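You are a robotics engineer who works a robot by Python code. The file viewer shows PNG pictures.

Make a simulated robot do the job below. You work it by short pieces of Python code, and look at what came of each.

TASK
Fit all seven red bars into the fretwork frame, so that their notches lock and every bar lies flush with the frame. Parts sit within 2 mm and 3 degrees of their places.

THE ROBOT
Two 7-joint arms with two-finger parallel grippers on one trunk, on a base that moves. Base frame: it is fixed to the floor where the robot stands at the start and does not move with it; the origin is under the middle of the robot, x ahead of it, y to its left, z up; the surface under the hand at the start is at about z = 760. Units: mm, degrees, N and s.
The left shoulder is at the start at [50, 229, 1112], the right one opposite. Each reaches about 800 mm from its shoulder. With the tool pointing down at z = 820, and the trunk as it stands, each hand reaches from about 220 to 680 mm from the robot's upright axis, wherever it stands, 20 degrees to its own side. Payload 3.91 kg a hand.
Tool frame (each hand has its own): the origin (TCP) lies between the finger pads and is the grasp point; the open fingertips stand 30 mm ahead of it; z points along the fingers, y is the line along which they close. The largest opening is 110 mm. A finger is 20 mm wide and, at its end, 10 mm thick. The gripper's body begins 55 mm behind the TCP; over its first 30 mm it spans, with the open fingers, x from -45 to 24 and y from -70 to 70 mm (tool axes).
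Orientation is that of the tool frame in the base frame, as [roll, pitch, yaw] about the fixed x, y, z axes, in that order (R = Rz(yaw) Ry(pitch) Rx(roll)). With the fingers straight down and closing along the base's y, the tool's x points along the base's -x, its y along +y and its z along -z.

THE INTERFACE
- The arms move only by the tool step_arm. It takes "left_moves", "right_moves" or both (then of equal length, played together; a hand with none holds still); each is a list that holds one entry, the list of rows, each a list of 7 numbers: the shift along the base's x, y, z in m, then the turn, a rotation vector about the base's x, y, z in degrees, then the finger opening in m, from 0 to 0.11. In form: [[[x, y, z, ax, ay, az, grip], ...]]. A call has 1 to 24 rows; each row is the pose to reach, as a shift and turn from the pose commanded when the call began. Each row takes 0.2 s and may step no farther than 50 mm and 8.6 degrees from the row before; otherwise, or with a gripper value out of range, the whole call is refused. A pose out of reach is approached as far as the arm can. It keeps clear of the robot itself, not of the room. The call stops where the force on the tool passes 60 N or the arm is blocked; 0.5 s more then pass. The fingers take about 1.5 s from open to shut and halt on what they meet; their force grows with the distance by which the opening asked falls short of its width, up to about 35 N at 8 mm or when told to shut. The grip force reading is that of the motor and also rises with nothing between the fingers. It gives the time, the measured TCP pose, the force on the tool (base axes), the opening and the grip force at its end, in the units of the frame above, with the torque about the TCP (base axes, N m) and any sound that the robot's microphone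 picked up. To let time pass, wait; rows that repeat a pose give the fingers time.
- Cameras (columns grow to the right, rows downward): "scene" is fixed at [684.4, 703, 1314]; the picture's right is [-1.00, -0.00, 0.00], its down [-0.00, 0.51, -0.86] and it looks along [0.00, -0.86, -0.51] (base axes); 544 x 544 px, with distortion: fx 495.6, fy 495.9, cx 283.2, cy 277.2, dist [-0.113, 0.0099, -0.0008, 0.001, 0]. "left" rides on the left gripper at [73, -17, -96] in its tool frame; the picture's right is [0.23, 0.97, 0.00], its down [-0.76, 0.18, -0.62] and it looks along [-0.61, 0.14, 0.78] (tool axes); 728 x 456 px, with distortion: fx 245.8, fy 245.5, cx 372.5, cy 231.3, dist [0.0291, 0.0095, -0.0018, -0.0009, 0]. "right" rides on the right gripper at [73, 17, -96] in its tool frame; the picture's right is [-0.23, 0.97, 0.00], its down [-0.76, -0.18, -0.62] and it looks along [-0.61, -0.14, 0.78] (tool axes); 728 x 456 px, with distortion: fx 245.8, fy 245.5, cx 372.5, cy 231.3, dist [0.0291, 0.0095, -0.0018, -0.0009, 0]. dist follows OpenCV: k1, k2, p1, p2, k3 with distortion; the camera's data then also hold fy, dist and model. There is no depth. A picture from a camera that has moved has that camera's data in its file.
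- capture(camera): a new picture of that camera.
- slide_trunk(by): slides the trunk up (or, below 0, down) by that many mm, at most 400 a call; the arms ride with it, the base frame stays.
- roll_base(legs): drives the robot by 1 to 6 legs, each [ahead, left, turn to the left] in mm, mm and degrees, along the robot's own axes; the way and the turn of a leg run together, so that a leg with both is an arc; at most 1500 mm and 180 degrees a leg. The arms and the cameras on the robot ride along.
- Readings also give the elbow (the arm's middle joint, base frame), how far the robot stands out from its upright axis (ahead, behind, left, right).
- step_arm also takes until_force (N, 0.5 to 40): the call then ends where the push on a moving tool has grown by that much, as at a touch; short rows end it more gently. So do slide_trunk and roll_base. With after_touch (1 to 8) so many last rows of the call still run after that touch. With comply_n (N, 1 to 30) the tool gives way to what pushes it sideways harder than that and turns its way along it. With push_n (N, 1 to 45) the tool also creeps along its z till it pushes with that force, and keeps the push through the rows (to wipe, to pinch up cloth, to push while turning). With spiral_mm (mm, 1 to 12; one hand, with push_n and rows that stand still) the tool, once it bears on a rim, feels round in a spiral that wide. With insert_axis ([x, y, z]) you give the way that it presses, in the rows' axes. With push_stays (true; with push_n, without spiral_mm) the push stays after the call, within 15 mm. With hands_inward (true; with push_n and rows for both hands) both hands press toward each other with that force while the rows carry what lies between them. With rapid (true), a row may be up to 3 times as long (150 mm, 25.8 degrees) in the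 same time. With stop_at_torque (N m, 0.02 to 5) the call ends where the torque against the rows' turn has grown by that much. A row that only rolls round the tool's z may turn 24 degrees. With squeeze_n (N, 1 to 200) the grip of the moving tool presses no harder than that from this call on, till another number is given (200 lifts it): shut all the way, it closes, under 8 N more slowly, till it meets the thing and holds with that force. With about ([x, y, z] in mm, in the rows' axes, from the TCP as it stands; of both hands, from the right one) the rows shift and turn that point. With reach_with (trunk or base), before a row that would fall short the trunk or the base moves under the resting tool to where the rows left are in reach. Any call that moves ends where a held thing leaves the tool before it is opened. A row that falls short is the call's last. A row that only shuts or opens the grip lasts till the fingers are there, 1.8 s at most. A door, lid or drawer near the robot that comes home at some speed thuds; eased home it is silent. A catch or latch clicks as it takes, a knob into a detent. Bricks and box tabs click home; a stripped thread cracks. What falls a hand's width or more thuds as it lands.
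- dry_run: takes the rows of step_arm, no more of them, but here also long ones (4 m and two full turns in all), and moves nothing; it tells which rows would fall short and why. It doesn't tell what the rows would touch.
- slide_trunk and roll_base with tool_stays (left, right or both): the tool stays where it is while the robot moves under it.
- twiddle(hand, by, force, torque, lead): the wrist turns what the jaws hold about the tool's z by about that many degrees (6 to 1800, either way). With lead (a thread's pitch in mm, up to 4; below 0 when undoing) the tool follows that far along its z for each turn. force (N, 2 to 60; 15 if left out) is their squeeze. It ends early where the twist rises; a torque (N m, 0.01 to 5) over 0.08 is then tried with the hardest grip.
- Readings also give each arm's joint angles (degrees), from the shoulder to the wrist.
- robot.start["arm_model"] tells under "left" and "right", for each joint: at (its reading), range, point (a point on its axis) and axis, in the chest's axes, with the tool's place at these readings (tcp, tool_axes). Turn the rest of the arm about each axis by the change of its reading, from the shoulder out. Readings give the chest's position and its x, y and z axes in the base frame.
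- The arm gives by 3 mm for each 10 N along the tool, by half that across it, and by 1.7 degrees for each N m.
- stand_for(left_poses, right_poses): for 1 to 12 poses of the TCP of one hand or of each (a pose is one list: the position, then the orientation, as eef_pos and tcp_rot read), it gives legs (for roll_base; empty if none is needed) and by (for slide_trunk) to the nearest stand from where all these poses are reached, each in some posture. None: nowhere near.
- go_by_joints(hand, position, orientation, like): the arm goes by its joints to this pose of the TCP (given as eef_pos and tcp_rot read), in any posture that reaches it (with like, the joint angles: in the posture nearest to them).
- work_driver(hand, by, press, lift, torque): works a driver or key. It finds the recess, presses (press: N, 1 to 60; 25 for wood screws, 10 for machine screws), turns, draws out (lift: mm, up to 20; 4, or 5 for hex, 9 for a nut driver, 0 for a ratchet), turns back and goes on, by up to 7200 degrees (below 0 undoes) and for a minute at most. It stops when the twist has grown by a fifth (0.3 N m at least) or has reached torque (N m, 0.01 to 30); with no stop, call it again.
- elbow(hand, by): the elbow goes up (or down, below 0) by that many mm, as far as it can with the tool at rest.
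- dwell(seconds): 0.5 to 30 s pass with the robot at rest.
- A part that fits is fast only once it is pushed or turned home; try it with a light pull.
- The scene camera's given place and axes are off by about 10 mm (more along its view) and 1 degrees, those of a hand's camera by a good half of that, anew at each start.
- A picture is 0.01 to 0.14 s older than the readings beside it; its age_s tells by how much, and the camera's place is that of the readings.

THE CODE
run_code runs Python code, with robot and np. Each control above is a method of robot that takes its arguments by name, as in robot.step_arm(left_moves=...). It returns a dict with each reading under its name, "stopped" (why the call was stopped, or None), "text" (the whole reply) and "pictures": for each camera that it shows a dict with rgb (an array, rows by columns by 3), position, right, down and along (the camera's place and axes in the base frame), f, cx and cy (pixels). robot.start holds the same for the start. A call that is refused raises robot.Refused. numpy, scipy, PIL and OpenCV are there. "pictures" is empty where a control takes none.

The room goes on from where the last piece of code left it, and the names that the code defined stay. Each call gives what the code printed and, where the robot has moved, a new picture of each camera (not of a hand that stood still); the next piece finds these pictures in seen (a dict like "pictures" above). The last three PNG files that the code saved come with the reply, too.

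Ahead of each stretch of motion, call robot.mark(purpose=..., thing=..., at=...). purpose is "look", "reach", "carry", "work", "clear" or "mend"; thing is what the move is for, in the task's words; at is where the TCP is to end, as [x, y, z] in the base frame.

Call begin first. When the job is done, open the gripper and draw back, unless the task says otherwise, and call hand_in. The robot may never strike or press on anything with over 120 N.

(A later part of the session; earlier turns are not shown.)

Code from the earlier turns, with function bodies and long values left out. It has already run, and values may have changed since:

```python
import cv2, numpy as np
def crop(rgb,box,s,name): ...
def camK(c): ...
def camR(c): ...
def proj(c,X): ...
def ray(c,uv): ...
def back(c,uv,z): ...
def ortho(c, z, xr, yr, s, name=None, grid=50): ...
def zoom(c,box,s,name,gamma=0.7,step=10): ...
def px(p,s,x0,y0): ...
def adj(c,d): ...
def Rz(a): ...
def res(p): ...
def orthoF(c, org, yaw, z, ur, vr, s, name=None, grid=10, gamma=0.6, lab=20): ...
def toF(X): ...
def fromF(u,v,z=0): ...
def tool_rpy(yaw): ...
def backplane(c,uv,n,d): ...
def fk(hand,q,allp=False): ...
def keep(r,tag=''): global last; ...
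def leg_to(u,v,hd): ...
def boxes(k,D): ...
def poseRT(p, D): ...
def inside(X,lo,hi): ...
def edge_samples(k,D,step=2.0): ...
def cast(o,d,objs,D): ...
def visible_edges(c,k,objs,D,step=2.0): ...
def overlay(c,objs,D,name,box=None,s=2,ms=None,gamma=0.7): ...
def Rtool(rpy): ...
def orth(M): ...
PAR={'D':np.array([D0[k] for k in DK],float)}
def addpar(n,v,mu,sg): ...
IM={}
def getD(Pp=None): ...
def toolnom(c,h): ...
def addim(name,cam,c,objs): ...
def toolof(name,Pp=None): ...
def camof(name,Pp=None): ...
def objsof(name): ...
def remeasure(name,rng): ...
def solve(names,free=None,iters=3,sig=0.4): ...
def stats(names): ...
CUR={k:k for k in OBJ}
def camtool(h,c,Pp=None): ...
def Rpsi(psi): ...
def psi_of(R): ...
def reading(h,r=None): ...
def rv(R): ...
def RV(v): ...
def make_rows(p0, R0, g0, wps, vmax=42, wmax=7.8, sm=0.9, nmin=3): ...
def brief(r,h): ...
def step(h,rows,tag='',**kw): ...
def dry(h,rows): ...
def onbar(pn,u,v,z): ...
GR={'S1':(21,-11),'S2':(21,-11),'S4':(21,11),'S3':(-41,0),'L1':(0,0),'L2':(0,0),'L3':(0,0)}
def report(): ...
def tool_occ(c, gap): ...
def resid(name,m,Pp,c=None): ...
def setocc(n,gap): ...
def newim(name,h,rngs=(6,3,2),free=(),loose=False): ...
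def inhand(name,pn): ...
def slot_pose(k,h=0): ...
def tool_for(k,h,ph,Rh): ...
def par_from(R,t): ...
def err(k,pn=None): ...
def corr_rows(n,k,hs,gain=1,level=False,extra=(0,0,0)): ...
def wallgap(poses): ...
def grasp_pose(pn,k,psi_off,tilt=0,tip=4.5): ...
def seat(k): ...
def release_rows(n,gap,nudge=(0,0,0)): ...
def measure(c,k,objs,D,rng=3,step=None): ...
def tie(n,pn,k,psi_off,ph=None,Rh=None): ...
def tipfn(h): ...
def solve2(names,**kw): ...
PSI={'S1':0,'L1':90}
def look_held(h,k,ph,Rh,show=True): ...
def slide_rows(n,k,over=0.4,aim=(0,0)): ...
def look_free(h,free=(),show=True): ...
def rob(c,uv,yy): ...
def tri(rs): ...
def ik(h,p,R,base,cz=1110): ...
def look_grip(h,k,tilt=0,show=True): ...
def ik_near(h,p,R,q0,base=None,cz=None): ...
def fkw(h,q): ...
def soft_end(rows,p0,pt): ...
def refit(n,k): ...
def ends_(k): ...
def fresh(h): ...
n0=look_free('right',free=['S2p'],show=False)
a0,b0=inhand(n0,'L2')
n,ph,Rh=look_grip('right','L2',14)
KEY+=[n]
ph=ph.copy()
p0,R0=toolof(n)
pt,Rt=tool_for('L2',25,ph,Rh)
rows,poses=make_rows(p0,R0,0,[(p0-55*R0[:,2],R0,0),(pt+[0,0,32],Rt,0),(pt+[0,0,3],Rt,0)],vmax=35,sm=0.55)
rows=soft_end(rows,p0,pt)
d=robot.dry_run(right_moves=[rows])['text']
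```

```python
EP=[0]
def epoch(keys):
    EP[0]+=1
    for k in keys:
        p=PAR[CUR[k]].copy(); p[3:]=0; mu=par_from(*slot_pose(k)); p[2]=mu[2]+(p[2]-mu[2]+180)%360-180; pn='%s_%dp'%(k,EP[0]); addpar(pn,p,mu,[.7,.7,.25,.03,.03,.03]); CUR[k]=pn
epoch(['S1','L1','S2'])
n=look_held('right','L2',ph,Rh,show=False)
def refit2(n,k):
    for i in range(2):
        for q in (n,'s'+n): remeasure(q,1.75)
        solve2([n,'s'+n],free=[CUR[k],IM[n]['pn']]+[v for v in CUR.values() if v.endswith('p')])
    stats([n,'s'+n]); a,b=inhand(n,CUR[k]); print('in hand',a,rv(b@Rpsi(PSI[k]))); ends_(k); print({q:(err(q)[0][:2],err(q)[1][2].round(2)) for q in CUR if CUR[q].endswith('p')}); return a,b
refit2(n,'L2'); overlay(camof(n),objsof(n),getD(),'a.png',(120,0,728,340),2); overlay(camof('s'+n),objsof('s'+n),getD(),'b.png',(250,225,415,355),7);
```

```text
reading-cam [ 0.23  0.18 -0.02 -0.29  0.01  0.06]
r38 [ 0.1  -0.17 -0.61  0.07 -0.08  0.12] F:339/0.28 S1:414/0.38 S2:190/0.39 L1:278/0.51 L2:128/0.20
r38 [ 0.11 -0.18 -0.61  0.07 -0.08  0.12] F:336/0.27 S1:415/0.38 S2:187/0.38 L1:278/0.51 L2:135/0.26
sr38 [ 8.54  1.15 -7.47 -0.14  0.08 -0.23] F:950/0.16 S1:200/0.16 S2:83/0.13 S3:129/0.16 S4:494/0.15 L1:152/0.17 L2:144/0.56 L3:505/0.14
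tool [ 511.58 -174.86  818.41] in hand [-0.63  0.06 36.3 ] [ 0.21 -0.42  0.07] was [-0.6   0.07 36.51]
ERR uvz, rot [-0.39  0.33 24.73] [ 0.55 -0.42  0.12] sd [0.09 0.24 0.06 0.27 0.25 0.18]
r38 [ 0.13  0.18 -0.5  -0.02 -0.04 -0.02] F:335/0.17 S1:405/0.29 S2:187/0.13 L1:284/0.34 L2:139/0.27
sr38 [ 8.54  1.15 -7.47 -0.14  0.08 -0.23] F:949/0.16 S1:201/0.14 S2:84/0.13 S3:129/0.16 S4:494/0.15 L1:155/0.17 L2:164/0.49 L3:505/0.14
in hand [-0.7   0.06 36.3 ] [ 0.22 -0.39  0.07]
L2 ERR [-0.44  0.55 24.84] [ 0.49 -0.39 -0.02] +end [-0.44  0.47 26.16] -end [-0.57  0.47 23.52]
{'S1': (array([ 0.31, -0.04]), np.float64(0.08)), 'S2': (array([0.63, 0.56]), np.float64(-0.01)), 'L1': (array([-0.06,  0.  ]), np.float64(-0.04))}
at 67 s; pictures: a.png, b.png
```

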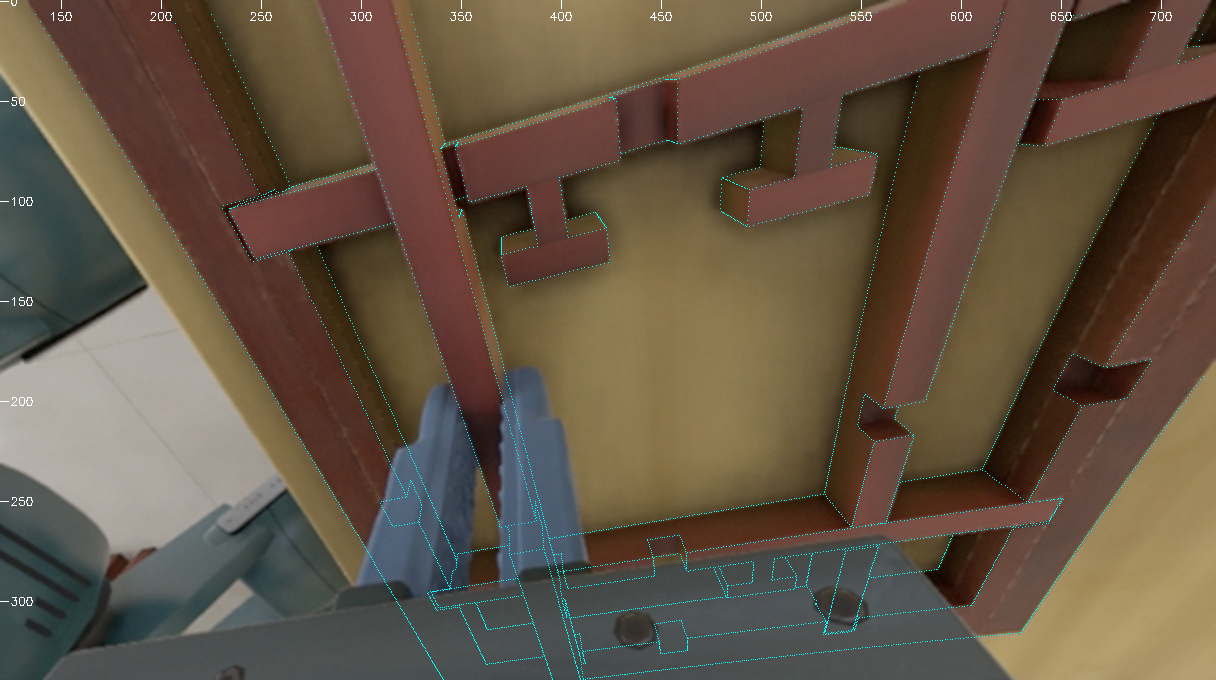

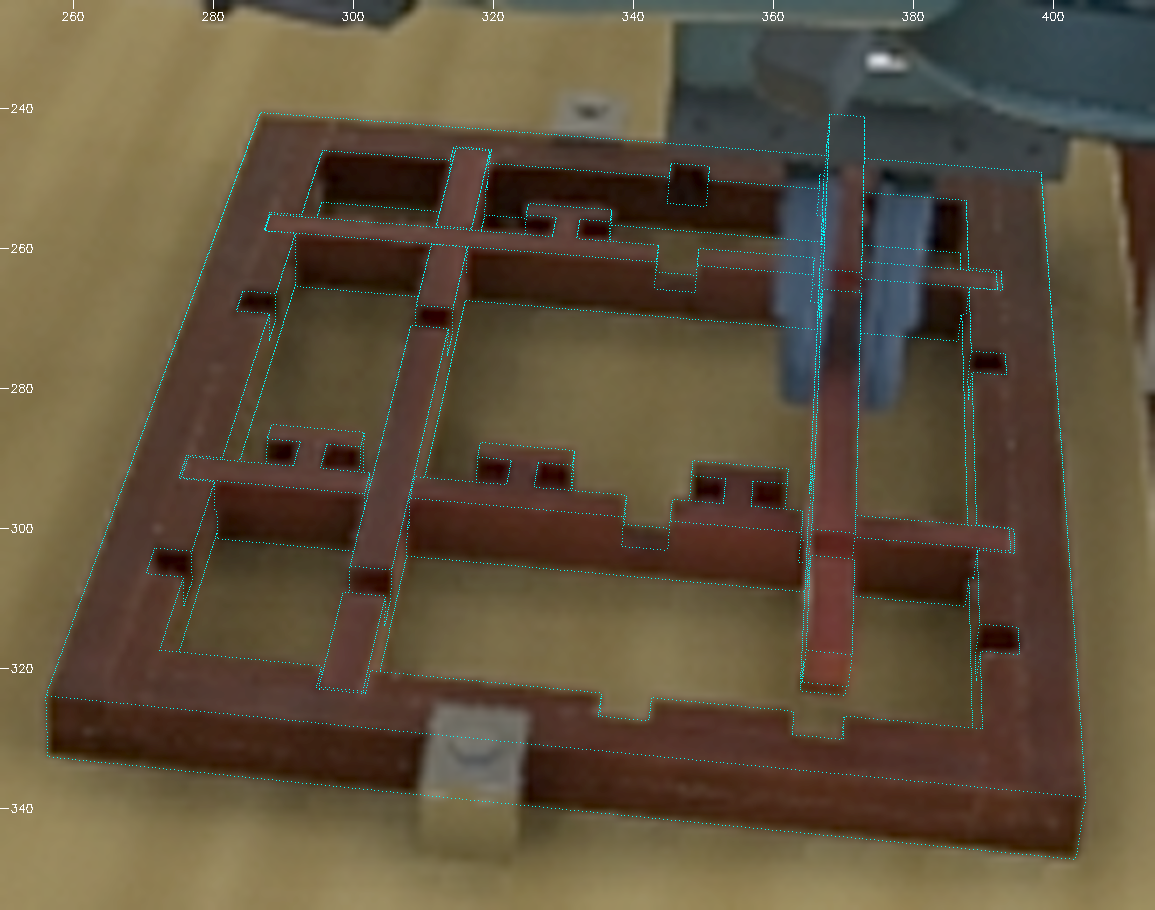

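```python
KEY+=[n,'s'+n]; ph,Rh=inhand(n,CUR['L2'])
rows=corr_rows(n,'L2',[23,19,15,13],gain=1,level=True,extra=(0.4,0.3,0)); print(np.array(rows[-1])*[1e3,1e3,1e3,1,1,1,1])
r=step('right',rows,'lowL2',until_force=6)
```

```text
[  1.07  -0.13 -11.84  -0.42   0.46   0.02   0.  ]
t 67.9 stopped None | pos [512.4, -176.2, 807.1] rot [179.7, -0.1, 80.3] F [-0.2, -0.9, -0.6] M [0.01, 0.0, 0.04] gap 10.8 35.1 q [66.3, 13.5, -92.9, 119.6, -114.4, 94.1, 27.1] elb [582.1, -469.6, 980.7] base [248.2, -192.7, 1.6] chest z 1107.7
  > right joints allow a turn about the tool's z of: [160.0, -200.0]
  > stops so far: 1
at 68 s; pictures: scene, right
```

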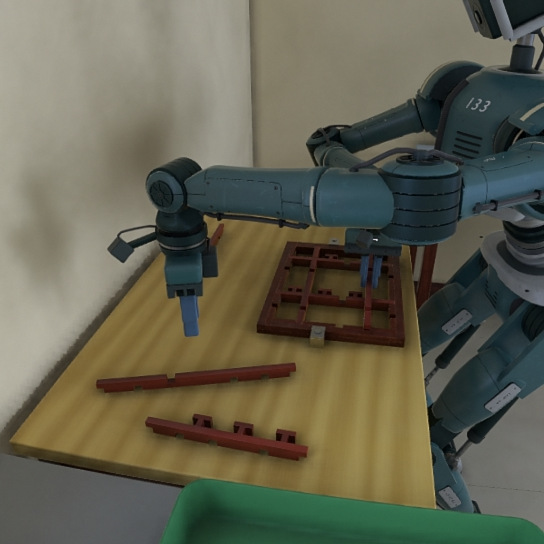

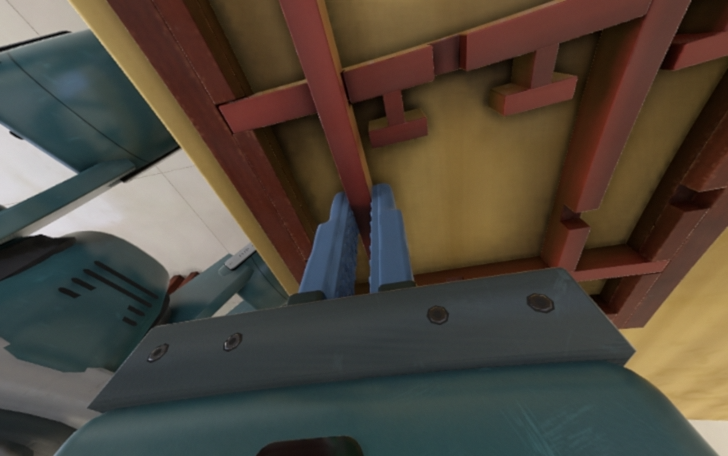

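```python
epoch(['S1','L1','S2']); n=look_held('right','L2',ph,Rh,show=False); refit2(n,'L2'); overlay(camof('s'+n),objsof('s'+n),getD(),'b.png',(330,260,410,350),10);
```

```text
reading-cam [ 1.43  0.56  0.37 -0.18 -0.13  0.06]
r39 [ 1.17  0.84 -0.45 -0.06  0.02  0.03] F:317/0.18 S1:411/0.36 S2:201/0.15 L1:278/0.59 L2:118/0.14
r39 [ 1.17  0.85 -0.45 -0.06  0.03  0.03] F:317/0.18 S1:407/0.35 S2:201/0.15 L1:279/0.58 L2:139/0.52
sr39 [ 8.54  1.15 -7.47 -0.14  0.08 -0.23] F:911/0.16 S1:192/0.15 S2:84/0.15 S3:132/0.16 S4:498/0.14 L1:148/0.13 L2:112/0.73 L3:508/0.14
tool [ 512.14 -175.91  806.28] in hand [-0.63  0.19 35.89] [0.05 0.25 0.17] was [-0.7   0.06 36.3 ]
ERR uvz, rot [ 0.15 -1.1  13.01] [ 0.45 -0.08 -0.16] sd [0.09 0.28 0.07 0.27 0.26 0.17]
r39 [ 1.18  0.79 -0.45 -0.06  0.04  0.05] F:318/0.18 S1:411/0.36 S2:198/0.12 L1:277/0.58 L2:140/0.53
sr39 [ 8.54  1.15 -7.47 -0.14  0.08 -0.23] F:912/0.16 S1:191/0.15 S2:84/0.17 S3:132/0.16 S4:498/0.14 L1:144/0.13 L2:113/0.71 L3:508/0.14
in hand [-0.59  0.19 35.87] [0.04 0.25 0.17]
L2 ERR [ 0.17 -1.12 13.03] [ 0.46 -0.07 -0.14] +end [ 0.54 -1.2  14.27] -end [-0.23 -1.2  11.8 ]
{'S1': (array([ 0.28, -0.08]), np.float64(0.09)), 'S2': (array([0.43, 0.46]), np.float64(0.09)), 'L1': (array([-0.04,  0.06]), np.float64(-0.01))}
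at 68 s; pictures: b.png
```

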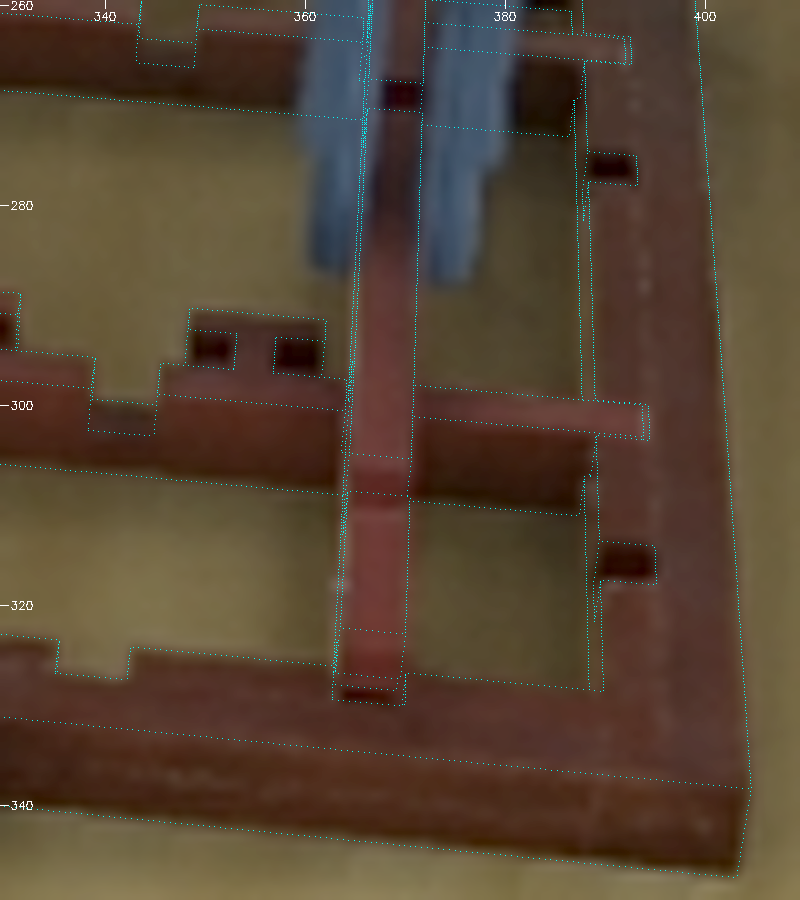

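```python
def rigid(n,k,ph,Rh):
    t,Rt=toolof(n); PAR[CUR[k]]=par_from(Rt@Rh,t+Rt@ph); ends_(k)
rigid(n,'L2',ph,Rh)
rows=slide_rows(n,'L2',over=0.3,aim=(0.25,0.15))
r=step('right',rows,'inL2',until_force=12)
```

```text
L2 ERR [ 0.04 -1.23 12.6 ] [-0.19  0.11 -0.05] +end [ 0.18 -1.19 12.09] -end [-0.07 -1.19 13.12]
t 69.6 stopped None | pos [512.9, -174.9, 793.8] rot [179.9, -0.8, 80.2] F [-3.3, 0.9, 3.8] M [0.29, 0.03, -0.05] gap 10.8 34.7 q [65.2, 14.0, -94.1, 118.7, -116.4, 92.1, 26.2] elb [579.4, -472.7, 976.5] base [248.2, -192.7, 1.6] chest z 1107.8
  > right joints allow a turn about the tool's z of: [160.0, -210.0]
  > stops so far: 1
at 70 s; pictures: scene, right
```

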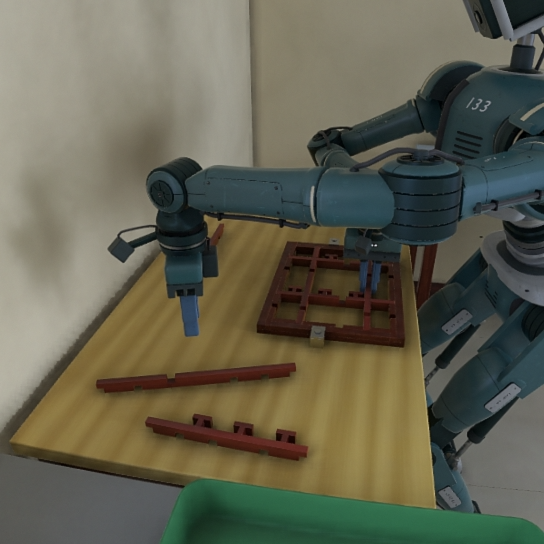

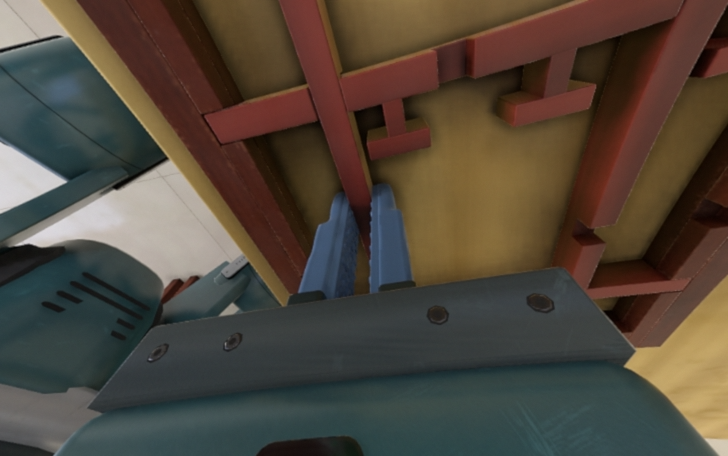

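```python
epoch(['S1','L1','S2']); n=look_held('right','L2',ph,Rh,show=False); refit2(n,'L2'); overlay(camof('s'+n),objsof('s'+n),getD(),'b.png',(330,260,410,350),10);overlay(camof(n),objsof(n),getD(),'a.png',(180,0,480,310),3);
```

```text
reading-cam [ 0.01  1.18  0.2  -0.08 -0.08 -0.18]
r40 [ 0.18  0.73 -0.09  0.03  0.12 -0.02] F:279/0.21 S1:439/0.45 S2:101/0.21 L1:264/0.84 L2:107/0.20
r40 [ 0.17  0.73 -0.1   0.02  0.11 -0.01] F:276/0.21 S1:450/0.44 S2:101/0.20 L1:259/0.82 L2:110/0.90
sr40 [ 8.54  1.15 -7.47 -0.14  0.08 -0.23] F:897/0.16 S1:200/0.17 S2:82/0.20 S3:124/0.17 S4:499/0.15 L1:141/0.16 L2:102/0.46 L3:505/0.14
tool [ 513.07 -175.34  793.5 ] in hand [-0.66  0.07 35.91] [ 0.08 -0.    0.21] was [-0.7   0.06 36.3 ]
ERR uvz, rot [0.71 0.   0.21] [ 0.88  0.19 -0.11] sd [0.1  0.29 0.07 0.27 0.27 0.17]
r40 [-0.03  0.98 -0.21  0.01  0.02 -0.08] F:272/0.17 S1:447/0.40 S2:101/0.12 L1:254/0.69 L2:113/0.87
sr40 [ 8.54  1.15 -7.47 -0.14  0.08 -0.23] F:900/0.16 S1:201/0.17 S2:82/0.17 S3:124/0.17 S4:499/0.15 L1:141/0.17 L2:103/0.50 L3:505/0.14
in hand [-0.66  0.06 35.89] [ 0.06 -0.02  0.21]
L2 ERR [0.52 0.22 0.12] [ 0.87  0.06 -0.17] +end [0.98 0.07 2.47] -end [ 0.08  0.07 -2.22]
{'S1': (array([0.06, 0.03]), np.float64(-0.06)), 'S2': (array([-0.05,  0.6 ]), np.float64(-0.02)), 'L1': (array([-0.08,  0.  ]), np.float64(-0.01))}
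at 70 s; pictures: b.png, a.png
```

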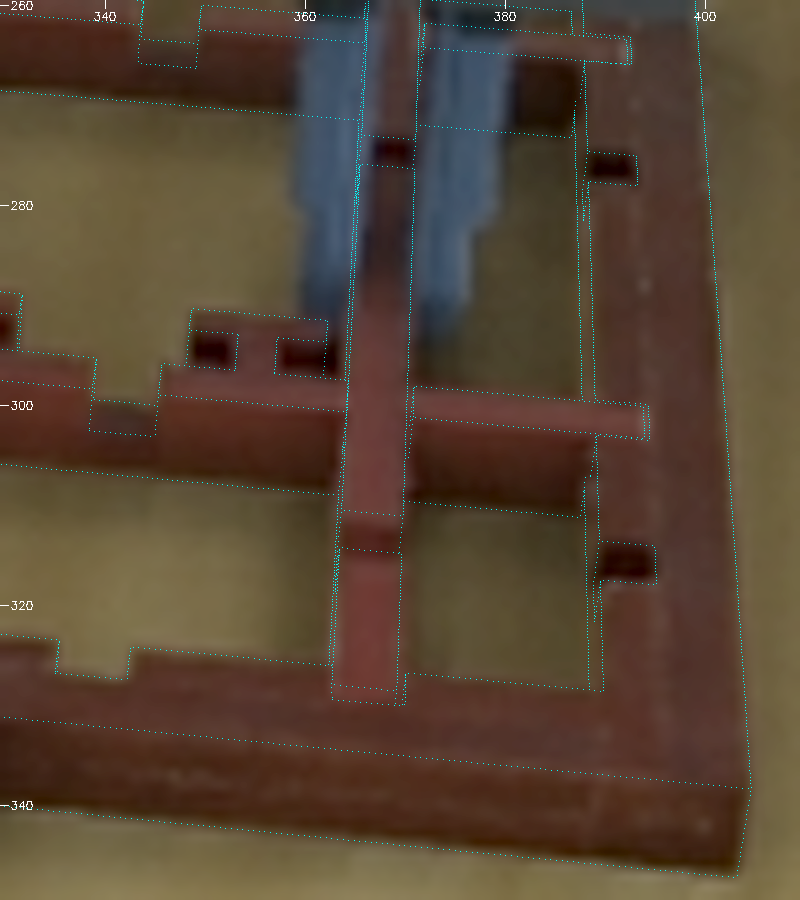

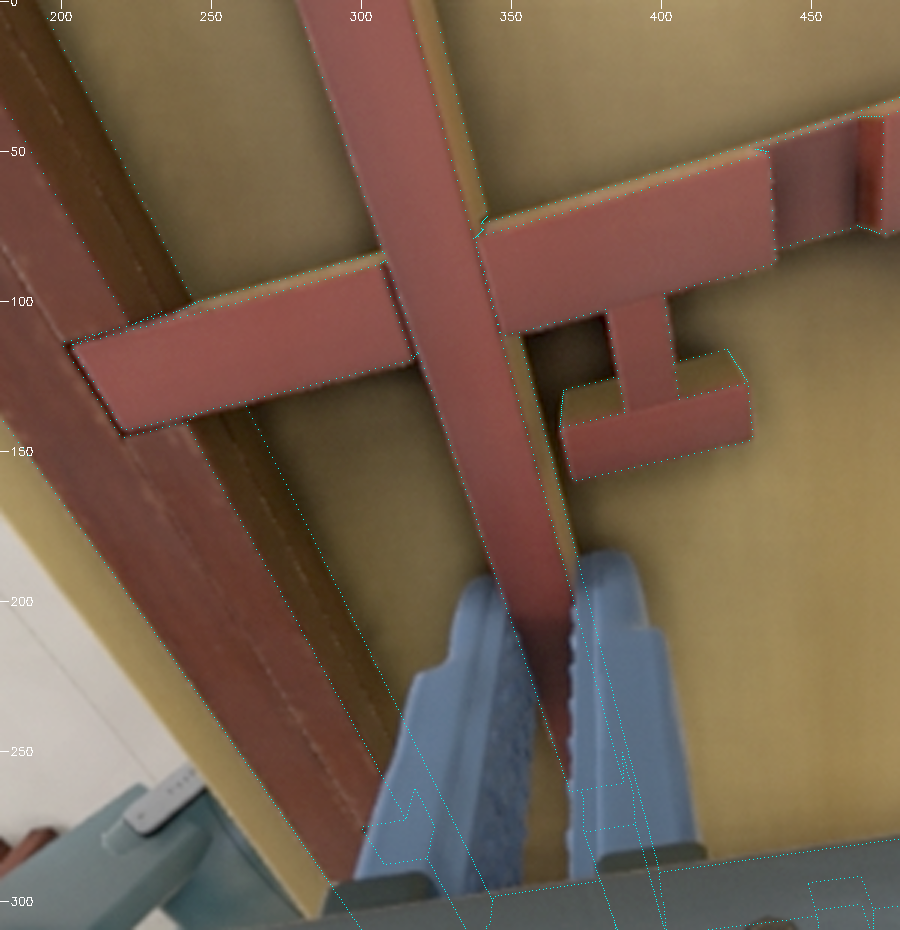

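```python
GR['S3']=(-38,0)
pg,Rg=grasp_pose('S3','S3',0,0,5.5)
p0,R0=toolof(n); r1,d=release_rows(n,25,(-0.7,-0.1,1.0)); hov=pg-55*Rg[:,2]
r2,poses=make_rows(p0,R0,25,[(p0+[0,0,60],R0,25),(hov,Rg,30),(pg-8*Rg[:,2],Rg,30)],sm=0.55); r2=soft_end(r2,p0,pg)
Rh_=Rpsi(0).T; pt,Rt=tool_for('S3',0,-Rh_@np.array([*GR['S3'],36.]),Rh_)
ex=[[*((q-p0)/1000),*rv(R@R0.T),0.03] for q,R in ((hov,Rg),(pt+[0,0,55],Rt),(pt,Rt))]
dd=robot.dry_run(right_moves=[r2+ex])['text']; print(len(r2),dd)
if 'every row' in dd:
    robot.mark(purpose='clear',thing='red bar 4 (long, two notches down)',at=p0.tolist())
    r=step('right',r1,'relL2'); epoch(['S1','L1','S2','L2'])
    robot.mark(purpose='reach',thing='red bar 5 (short, two notches down)',at=pg.tolist())
    r=step('right',r2,'toS3'); print(pg)
    if r['stopped'] is None and np.linalg.norm(reading('right')[0]-pg)<4.5 and np.linalg.norm(r['right_contact_force'])<4:
        r=step('right',[[0,0,0,0,0,0,0.0]],'gripS3')
```

```text
15 every row is in reach
t 70.3 stopped None | pos [513.1, -175.2, 792.9] rot [179.8, -0.3, 80.3] F [-0.3, 0.2, 0.1] M [0.0, 0.0, 0.0] gap 24.8 0.1 q [65.1, 13.7, -94.3, 118.4, -116.3, 92.5, 26.3] elb [582.0, -468.5, 979.1] base [248.3, -192.7, 1.6] chest z 1107.7
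  > right joints allow a turn about the tool's z of: [160.0, -210.0]
  > stops so far: 1
t 73.7 stopped None | pos [871.0, -333.3, 791.6] rot [179.9, 0.6, 82.3] F [-0.6, 0.2, 0.7] M [0.0, 0.02, -0.01] gap 30.8 0.0 q [75.4, 11.4, -83.3, 38.4, -102.3, 81.4, -53.7] elb [601.1, -455.5, 1032.8] base [248.2, -192.7, 1.6] chest z 1107.7
  > right joints allow a turn about the tool's z of: [230.0, -110.0]
  > stops so far: 1
[ 870.26 -333.21  792.88]
t 74.5 stopped None | pos [870.9, -333.4, 791.6] rot [179.9, 0.6, 82.3] F [-0.6, -0.4, 0.6] M [0.0, -0.02, 0.0] gap 10.6 34.4 q [75.4, 11.5, -83.4, 38.5, -102.3, 81.4, -53.6] elb [601.1, -455.5, 1032.8] base [248.2, -192.7, 1.6] chest z 1107.7
  > right joints allow a turn about the tool's z of: [230.0, -110.0]
  > stops so far: 1
at 75 s; pictures: scene, right
```

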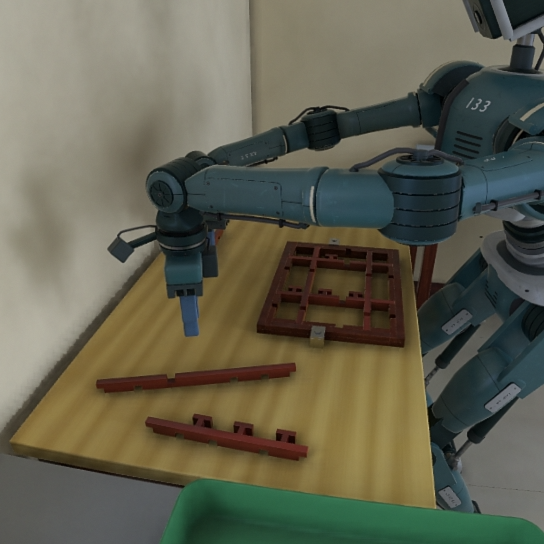

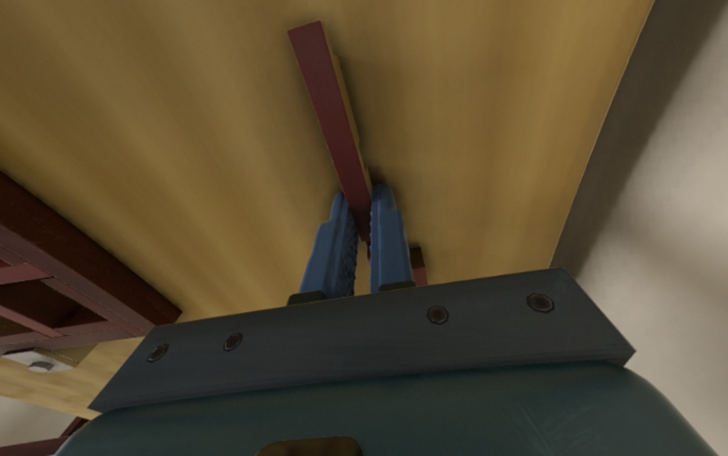

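```python
n,ph,Rh=look_grip('right','S3',show=False); KEY+=[n,'s'+n]
p0,R0=toolof(n); pt,Rt=tool_for('S3',25,ph,Rh)
rows,poses=make_rows(p0,R0,0,[(p0+[0,0,55],R0,0),(pt+[0,0,32],Rt,0),(pt+[0,0,3],Rt,0)],vmax=35,sm=0.55); rows=soft_end(rows,p0,pt); print(len(rows),pt)
d=robot.dry_run(right_moves=[rows])['text']; print(d)
if 'every row' in d:
    robot.mark(purpose='carry',thing='red bar 5 (short, two notches down)',at=tool_for('S3',0,ph,Rh)[0].tolist())
    r=step('right',rows,'carryS3')
```

```text
reading-cam [ 2.24 -0.02  0.76 -0.13 -0.13 -0.06]
r41 [ 1.42  0.11 -0.72 -0.06 -0.03  0.1 ] F:194/0.28 S2:29/0.42 S3:149/0.15 L1:60/0.41
r41 [ 1.51  0.04 -0.56 -0.04 -0.06  0.07] F:187/0.26 S2:29/0.38 S3:169/0.16 L1:60/0.40
sr41 [ 8.54  1.15 -7.47 -0.14  0.08 -0.23] F:1073/0.16 S1:205/0.19 S2:109/0.18 S3:36/0.26 S4:499/0.15 L1:124/0.19 L2:281/0.58 L3:503/0.13
tool [ 870.17 -333.33  790.28] in hand [-37.4    0.02  33.26] [0.83 0.51 0.13]
17 [558.56 -74.05 815.27]
every row is in reach
t 78.3 stopped None | pos [557.2, -74.4, 819.0] rot [179.4, 0.6, 170.2] F [-0.6, 0.2, 0.0] M [0.01, 0.04, 0.0] gap 10.6 35.6 q [74.0, -4.1, -94.3, 95.2, -107.0, 88.0, -68.6] elb [598.2, -373.1, 1024.9] base [248.2, -192.7, 1.6] chest z 1109.0
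  > right joints allow a turn about the tool's z of: [260.0, -100.0]
  > stops so far: 1
at 78 s; pictures: scene, right
```

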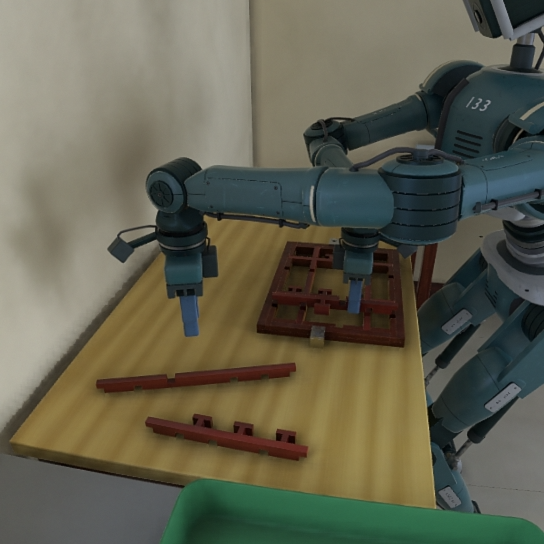

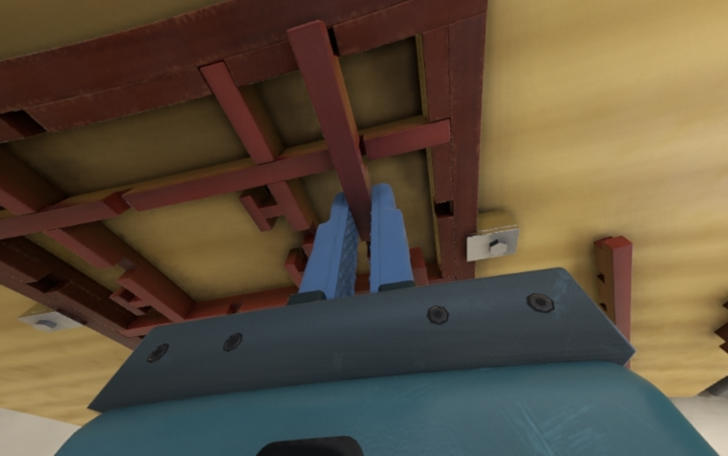

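```python
n=look_held('right','S3',ph,Rh,show=False); refit2(n,'S3'); overlay(camof(n),objsof(n),getD(),'a.png',(0,0,728,340),2); overlay(camof('s'+n),objsof('s'+n),getD(),'b.png',(250,225,415,355),7);
```

```text
reading-cam [ 0.15 -1.67  0.91 -0.2  -0.   -0.15]
r42 [-0.4  -0.82 -0.4  -0.04  0.14 -0.09] F:388/0.38 S1:198/0.20 S2:390/0.29 S3:161/0.28 S4:26/0.24 L1:59/0.21 L2:410/0.59 L3:319/0.54
r42 [-0.4  -0.82 -0.4  -0.04  0.14 -0.09] F:395/0.38 S1:197/0.20 S2:392/0.29 S3:166/0.23 S4:25/0.25 L1:61/0.21 L2:407/0.59 L3:322/0.54
sr42 [ 8.54  1.15 -7.47 -0.14  0.08 -0.23] F:902/0.16 S1:68/0.13 S2:55/0.17 S3:107/0.23 S4:500/0.15 L1:128/0.17 L2:66/0.82 L3:509/0.13
tool [556.65 -73.55 817.69] in hand [-37.23   0.1   33.34] [-0.01  0.46  0.09] was [-37.4    0.02  33.26]
ERR uvz, rot [-2.18  0.12 27.28] [ 0.75  0.02 -0.07] sd [0.06 0.11 0.07 0.19 0.17 0.2 ]
r42 [-0.54 -0.81 -0.46 -0.06  0.11 -0.06] F:388/0.32 S1:202/0.17 S2:391/0.20 S3:165/0.24 S4:27/0.33 L1:57/0.16 L2:407/0.22 L3:321/0.50
sr42 [ 8.54  1.15 -7.47 -0.14  0.08 -0.23] F:905/0.16 S1:69/0.15 S2:55/0.21 S3:109/0.20 S4:500/0.15 L1:130/0.18 L2:64/0.88 L3:509/0.13
in hand [-37.23   0.1   33.33] [-0.02  0.46  0.09]
S3 ERR [-2.3   0.11 27.25] [ 0.75 -0.01 -0.05] +end [-2.3  -0.11 27.26] -end [-2.3   0.07 27.23]
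{'S1': (array([-0.07,  0.02]), np.float64(-0.02)), 'S2': (array([-0.11,  0.43]), np.float64(-0.13)), 'L1': (array([-0.07,  0.23]), np.float64(-0.06)), 'L2': (array([0.31, 0.52]), np.float64(0.02))}
at 78 s; pictures: a.png, b.png
```

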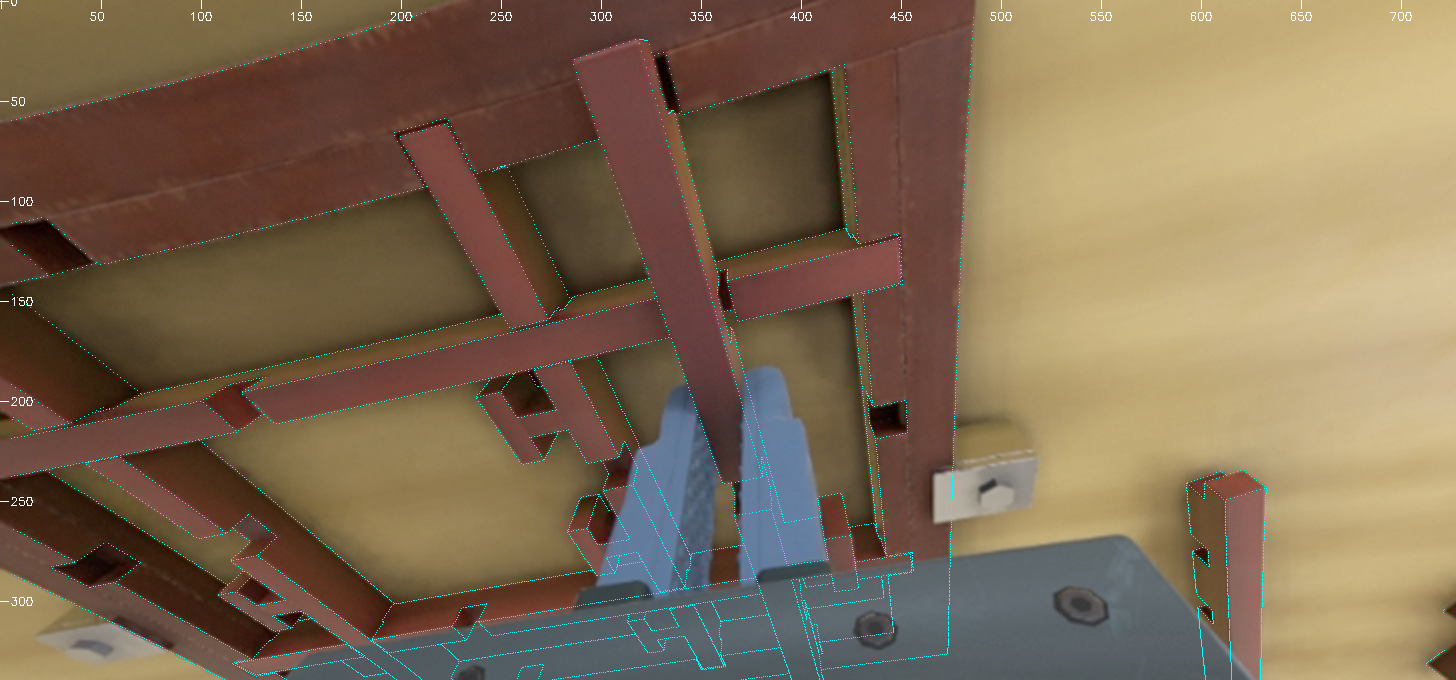

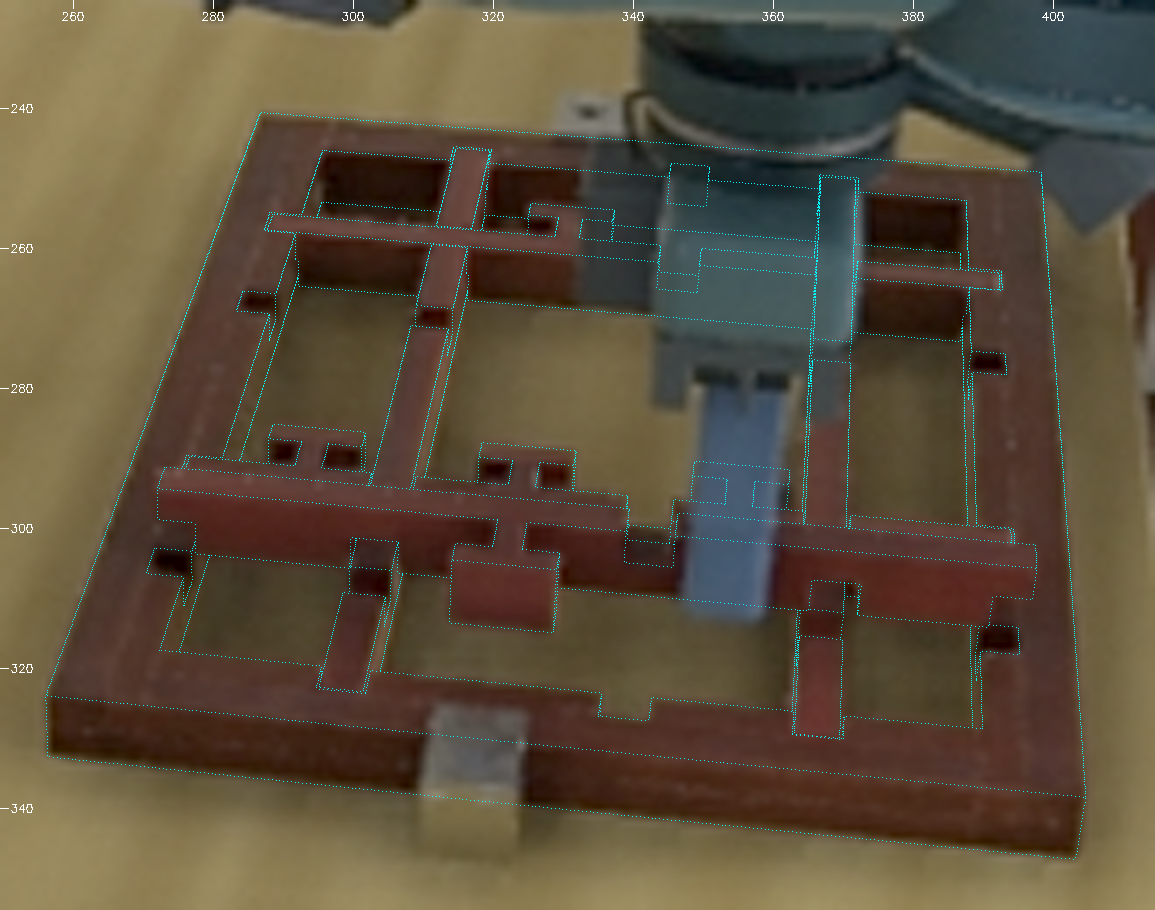

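```python
KEY+=[n,'s'+n]; ph,Rh=inhand(n,CUR['S3'])
rows=corr_rows(n,'S3',[25,23],gain=1,level=True,extra=(0.1,0.25,0)); print(np.array(rows[-1])*[1e3,1e3,1e3,1,1,1,1])
r=step('right',rows,'lowS3',until_force=5)
```

```text
[ 2.46  0.12 -4.24 -0.73  0.13  0.05  0.  ]
t 79.0 stopped None | pos [560.5, -73.3, 812.6] rot [179.9, 0.5, 170.3] F [-0.8, 0.5, -0.3] M [-0.02, 0.01, 0.01] gap 10.6 34.8 q [73.7, -4.2, -94.9, 94.3, -107.1, 87.8, -69.2] elb [594.2, -372.0, 1022.5] base [248.2, -192.7, 1.6] chest z 1109.0
  > right joints allow a turn about the tool's z of: [260.0, -100.0]
  > stops so far: 1
at 79 s; pictures: scene, right
```

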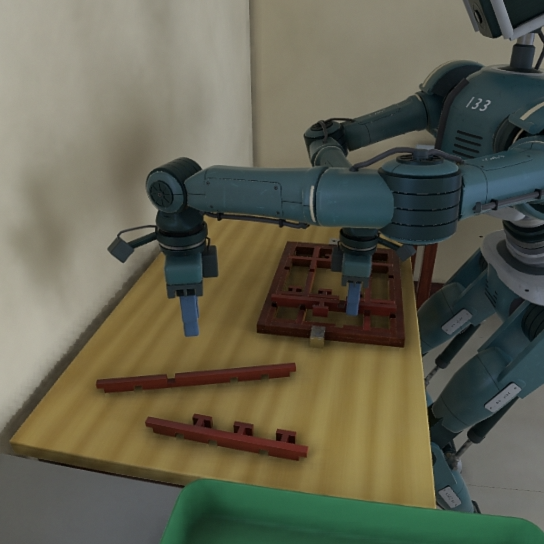

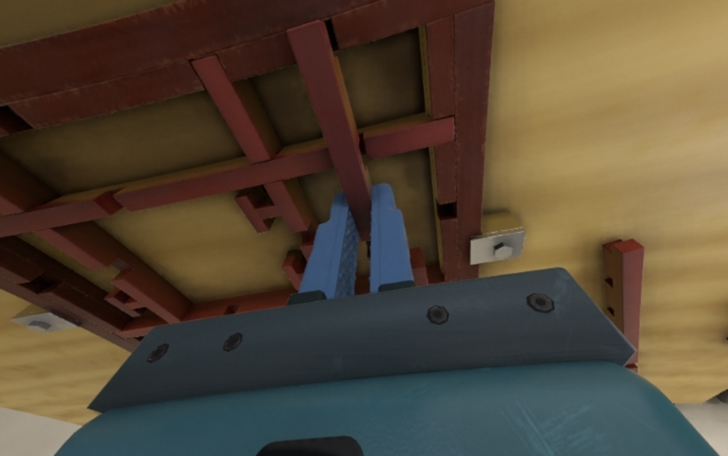

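```python
fresh('right'); n=look_held('right','S3',ph,Rh,show=False); ends_('S3')
```

```text
reading-cam [ 2.31  1.46  0.13 -0.13  0.03 -0.03]
r43 [ 0.68  0.4  -0.04 -0.04 -0.   -0.02] F:350/0.30 S1:195/0.19 S2:361/0.21 S3:140/0.22 L1:51/0.23 L2:358/0.32 L3:318/0.50
r43 [ 0.67  0.41 -0.04 -0.04 -0.   -0.02] F:350/0.30 S1:195/0.20 S2:361/0.21 S3:149/0.29 L1:51/0.24 L2:359/0.32 L3:319/0.49
sr43 [ 8.54  1.15 -7.47 -0.14  0.08 -0.23] F:886/0.17 S1:74/0.24 S2:52/0.21 S3:98/0.17 S4:498/0.15 L1:117/0.15 L2:58/0.88 L3:503/0.13
tool [558.86 -74.36 812.43] in hand [-37.22   0.08  33.37] [0.06 0.59 0.1 ] was [-37.23   0.1   33.33]
ERR uvz, rot [ 0.17 -0.6  22.04] [ 0.15  0.08 -0.05] sd [0.07 0.11 0.07 0.2  0.19 0.2 ]
S3 ERR [ 0.17 -0.6  22.04] [ 0.15  0.08 -0.05] +end [ 0.18 -0.71 21.88] -end [ 0.18 -0.53 22.2 ]
at 79 s; pictures: none, as the robot has not moved
```

```python
rows=corr_rows(n,'S3',[20,16,13],gain=1,extra=(0.1,0.25,0))
r=step('right',rows,'low2S3',until_force=5)
```

```text
t 80.0 stopped None | pos [562.1, -73.8, 803.4] rot [179.9, 0.6, 170.4] F [-0.3, -0.2, -0.4] M [-0.07, -0.06, -0.16] gap 10.6 35.0 q [73.1, -4.4, -95.7, 93.2, -107.8, 86.9, -69.9] elb [596.2, -370.5, 1020.4] base [248.2, -192.8, 1.6] chest z 1109.0
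  > right joints allow a turn about the tool's z of: [260.0, -100.0]
  > stops so far: 1
at 80 s; pictures: scene, right
```

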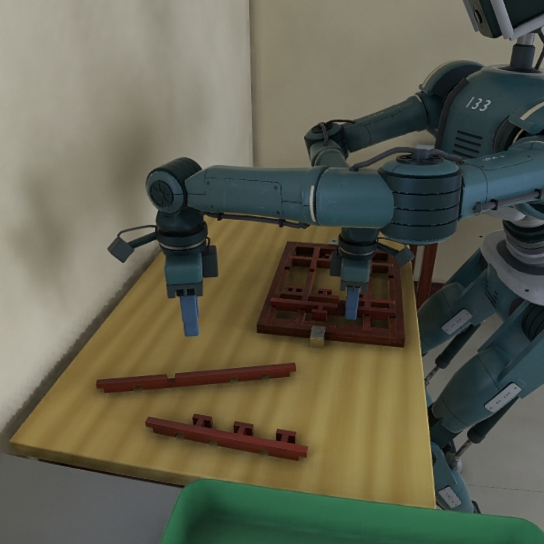

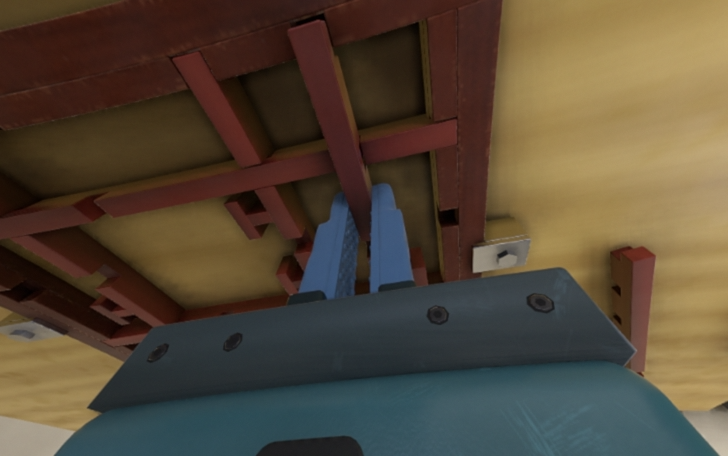

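```python
fresh('right'); n=look_held('right','S3',ph,Rh,show=False); ends_('S3')
```

```text
reading-cam [ 1.44  0.97  1.33 -0.03  0.04 -0.09]
r44 [-0.02  1.21  1.44 -0.02  0.06 -0.05] F:321/0.35 S1:224/0.22 S2:348/0.21 S3:111/0.24 L1:58/0.14 L2:352/0.34 L3:338/0.47
r44 [-0.03  1.21  1.44 -0.02  0.06 -0.05] F:326/0.36 S1:224/0.22 S2:347/0.21 S3:119/0.37 L1:58/0.14 L2:349/0.34 L3:338/0.46
sr44 [ 8.54  1.15 -7.47 -0.14  0.08 -0.23] F:847/0.17 S1:86/0.25 S2:53/0.22 S3:72/0.18 S4:496/0.15 L1:122/0.18 L2:50/0.55 L3:503/0.14
tool [560.63 -73.56 803.52] in hand [-37.28   0.01  33.33] [0.1  0.32 0.21] was [-37.23   0.1   33.33]
ERR uvz, rot [ 1.88  0.45 13.21] [ 0.02 -0.26 -0.03] sd [0.07 0.11 0.08 0.24 0.19 0.22]
S3 ERR [ 1.88  0.45 13.21] [ 0.02 -0.26 -0.03] +end [ 1.83  0.39 13.72] -end [ 1.83  0.51 12.7 ]
at 80 s; pictures: none, as the robot has not moved
```

```python
rows=corr_rows(n,'S3',[12],gain=0.6,extra=(0.1,0.15,0))+slide_rows(n,'S3',over=0.3,aim=(0.1,0.25))[1:]
r=step('right',rows,'inS3',until_force=10)
```

```text
t 81.7 stopped None | pos [560.0, -72.9, 790.5] rot [179.9, 0.7, 170.6] F [-0.5, -1.3, 5.4] M [-0.04, 0.08, -0.02] gap 10.6 35.3 q [71.9, -4.5, -97.0, 92.6, -108.9, 85.6, -70.2] elb [591.5, -368.6, 1012.0] base [248.2, -192.7, 1.6] chest z 1109.1
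  > right joints allow a turn about the tool's z of: [260.0, -100.0]
  > stops so far: 1
at 82 s; pictures: scene, right
```

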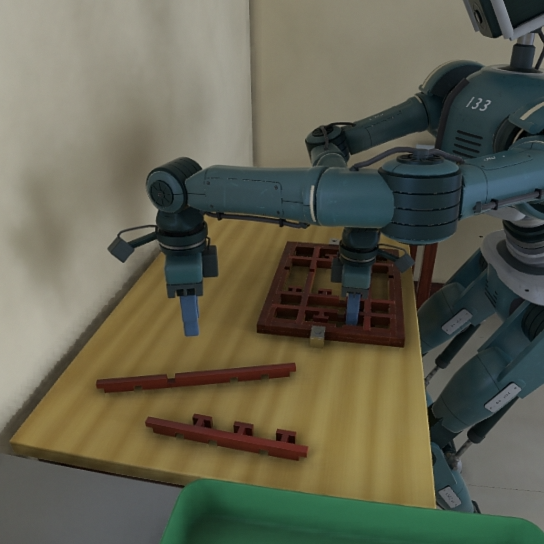

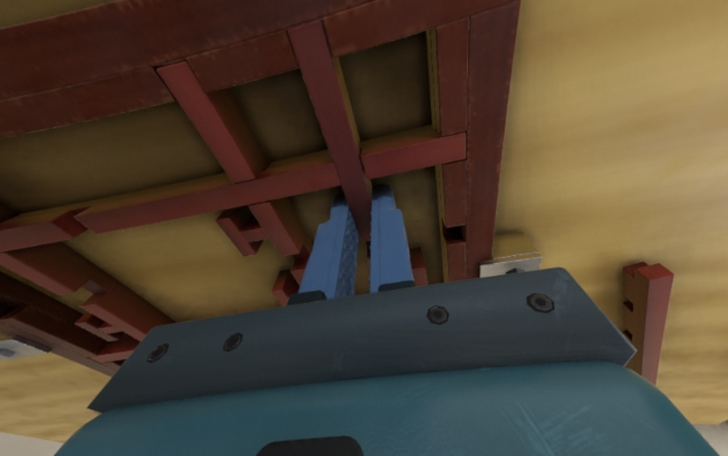

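```python
fresh('right'); epoch(['S1','L1','S2','L2']); n=look_held('right','S3',ph,Rh,show=False); a,b=refit(n,'S3'); overlay(camof(n),objsof(n),getD(),'a.png',(150,0,550,310),3); overlay(camof('s'+n),objsof('s'+n),getD(),'b.png',(250,260,415,355),7);
```

```text
reading-cam [ 1.74  0.73 -0.06 -0.13 -0.28 -0.05]
r45 [ 0.02 -0.04  0.19  0.   -0.01  0.01] F:289/0.35 S1:206/0.27 S2:272/0.19 S3:100/0.20 L1:38/0.37 L2:344/0.55 L3:318/0.52
r45 [ 0.02 -0.04  0.19 -0.   -0.01  0.01] F:281/0.34 S1:206/0.28 S2:272/0.19 S3:99/0.19 L1:39/0.40 L2:344/0.54 L3:322/0.54
sr45 [ 8.54  1.15 -7.47 -0.14  0.08 -0.23] F:817/0.15 S1:90/0.28 S2:53/0.16 S3:28/0.26 S4:495/0.15 L1:129/0.19 L2:65/0.30 L3:507/0.14
tool [558.28 -73.68 790.74] in hand [-37.21   0.11  33.46] [-0.07  0.13  0.13] was [-37.23   0.1   33.33]
ERR uvz, rot [-0.59  0.24  0.19] [ 0.27 -0.28  0.28] sd [0.22 0.12 0.08 0.26 0.18 0.3 ]
r45 [ 0.03  0.04  0.06 -0.03 -0.06  0.01] F:289/0.33 S1:197/0.25 S2:266/0.15 S3:98/0.18 L1:37/0.35 L2:328/0.31 L3:321/0.51
sr45 [ 8.54  1.15 -7.47 -0.14  0.08 -0.23] F:814/0.15 S1:89/0.26 S2:56/0.14 S3:26/0.22 S4:498/0.15 L1:131/0.19 L2:65/0.36 L3:507/0.14
in hand [-37.28   0.1   33.6 ] [-0.13 -0.28  0.07]
S3 ERR [-0.49  0.29 -0.03] [ 0.31 -0.74  0.33] +end [-0.62  0.89  1.43] -end [-0.62 -0.41 -1.49]
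{'S1': (array([ 0.08, -0.  ]), np.float64(-0.15)), 'S2': (array([0.08, 0.52]), np.float64(-0.09)), 'L1': (array([-0.07,  0.59]), np.float64(0.0)), 'L2': (array([0.16, 0.58]), np.float64(0.12))}
at 82 s; pictures: a.png, b.png
```

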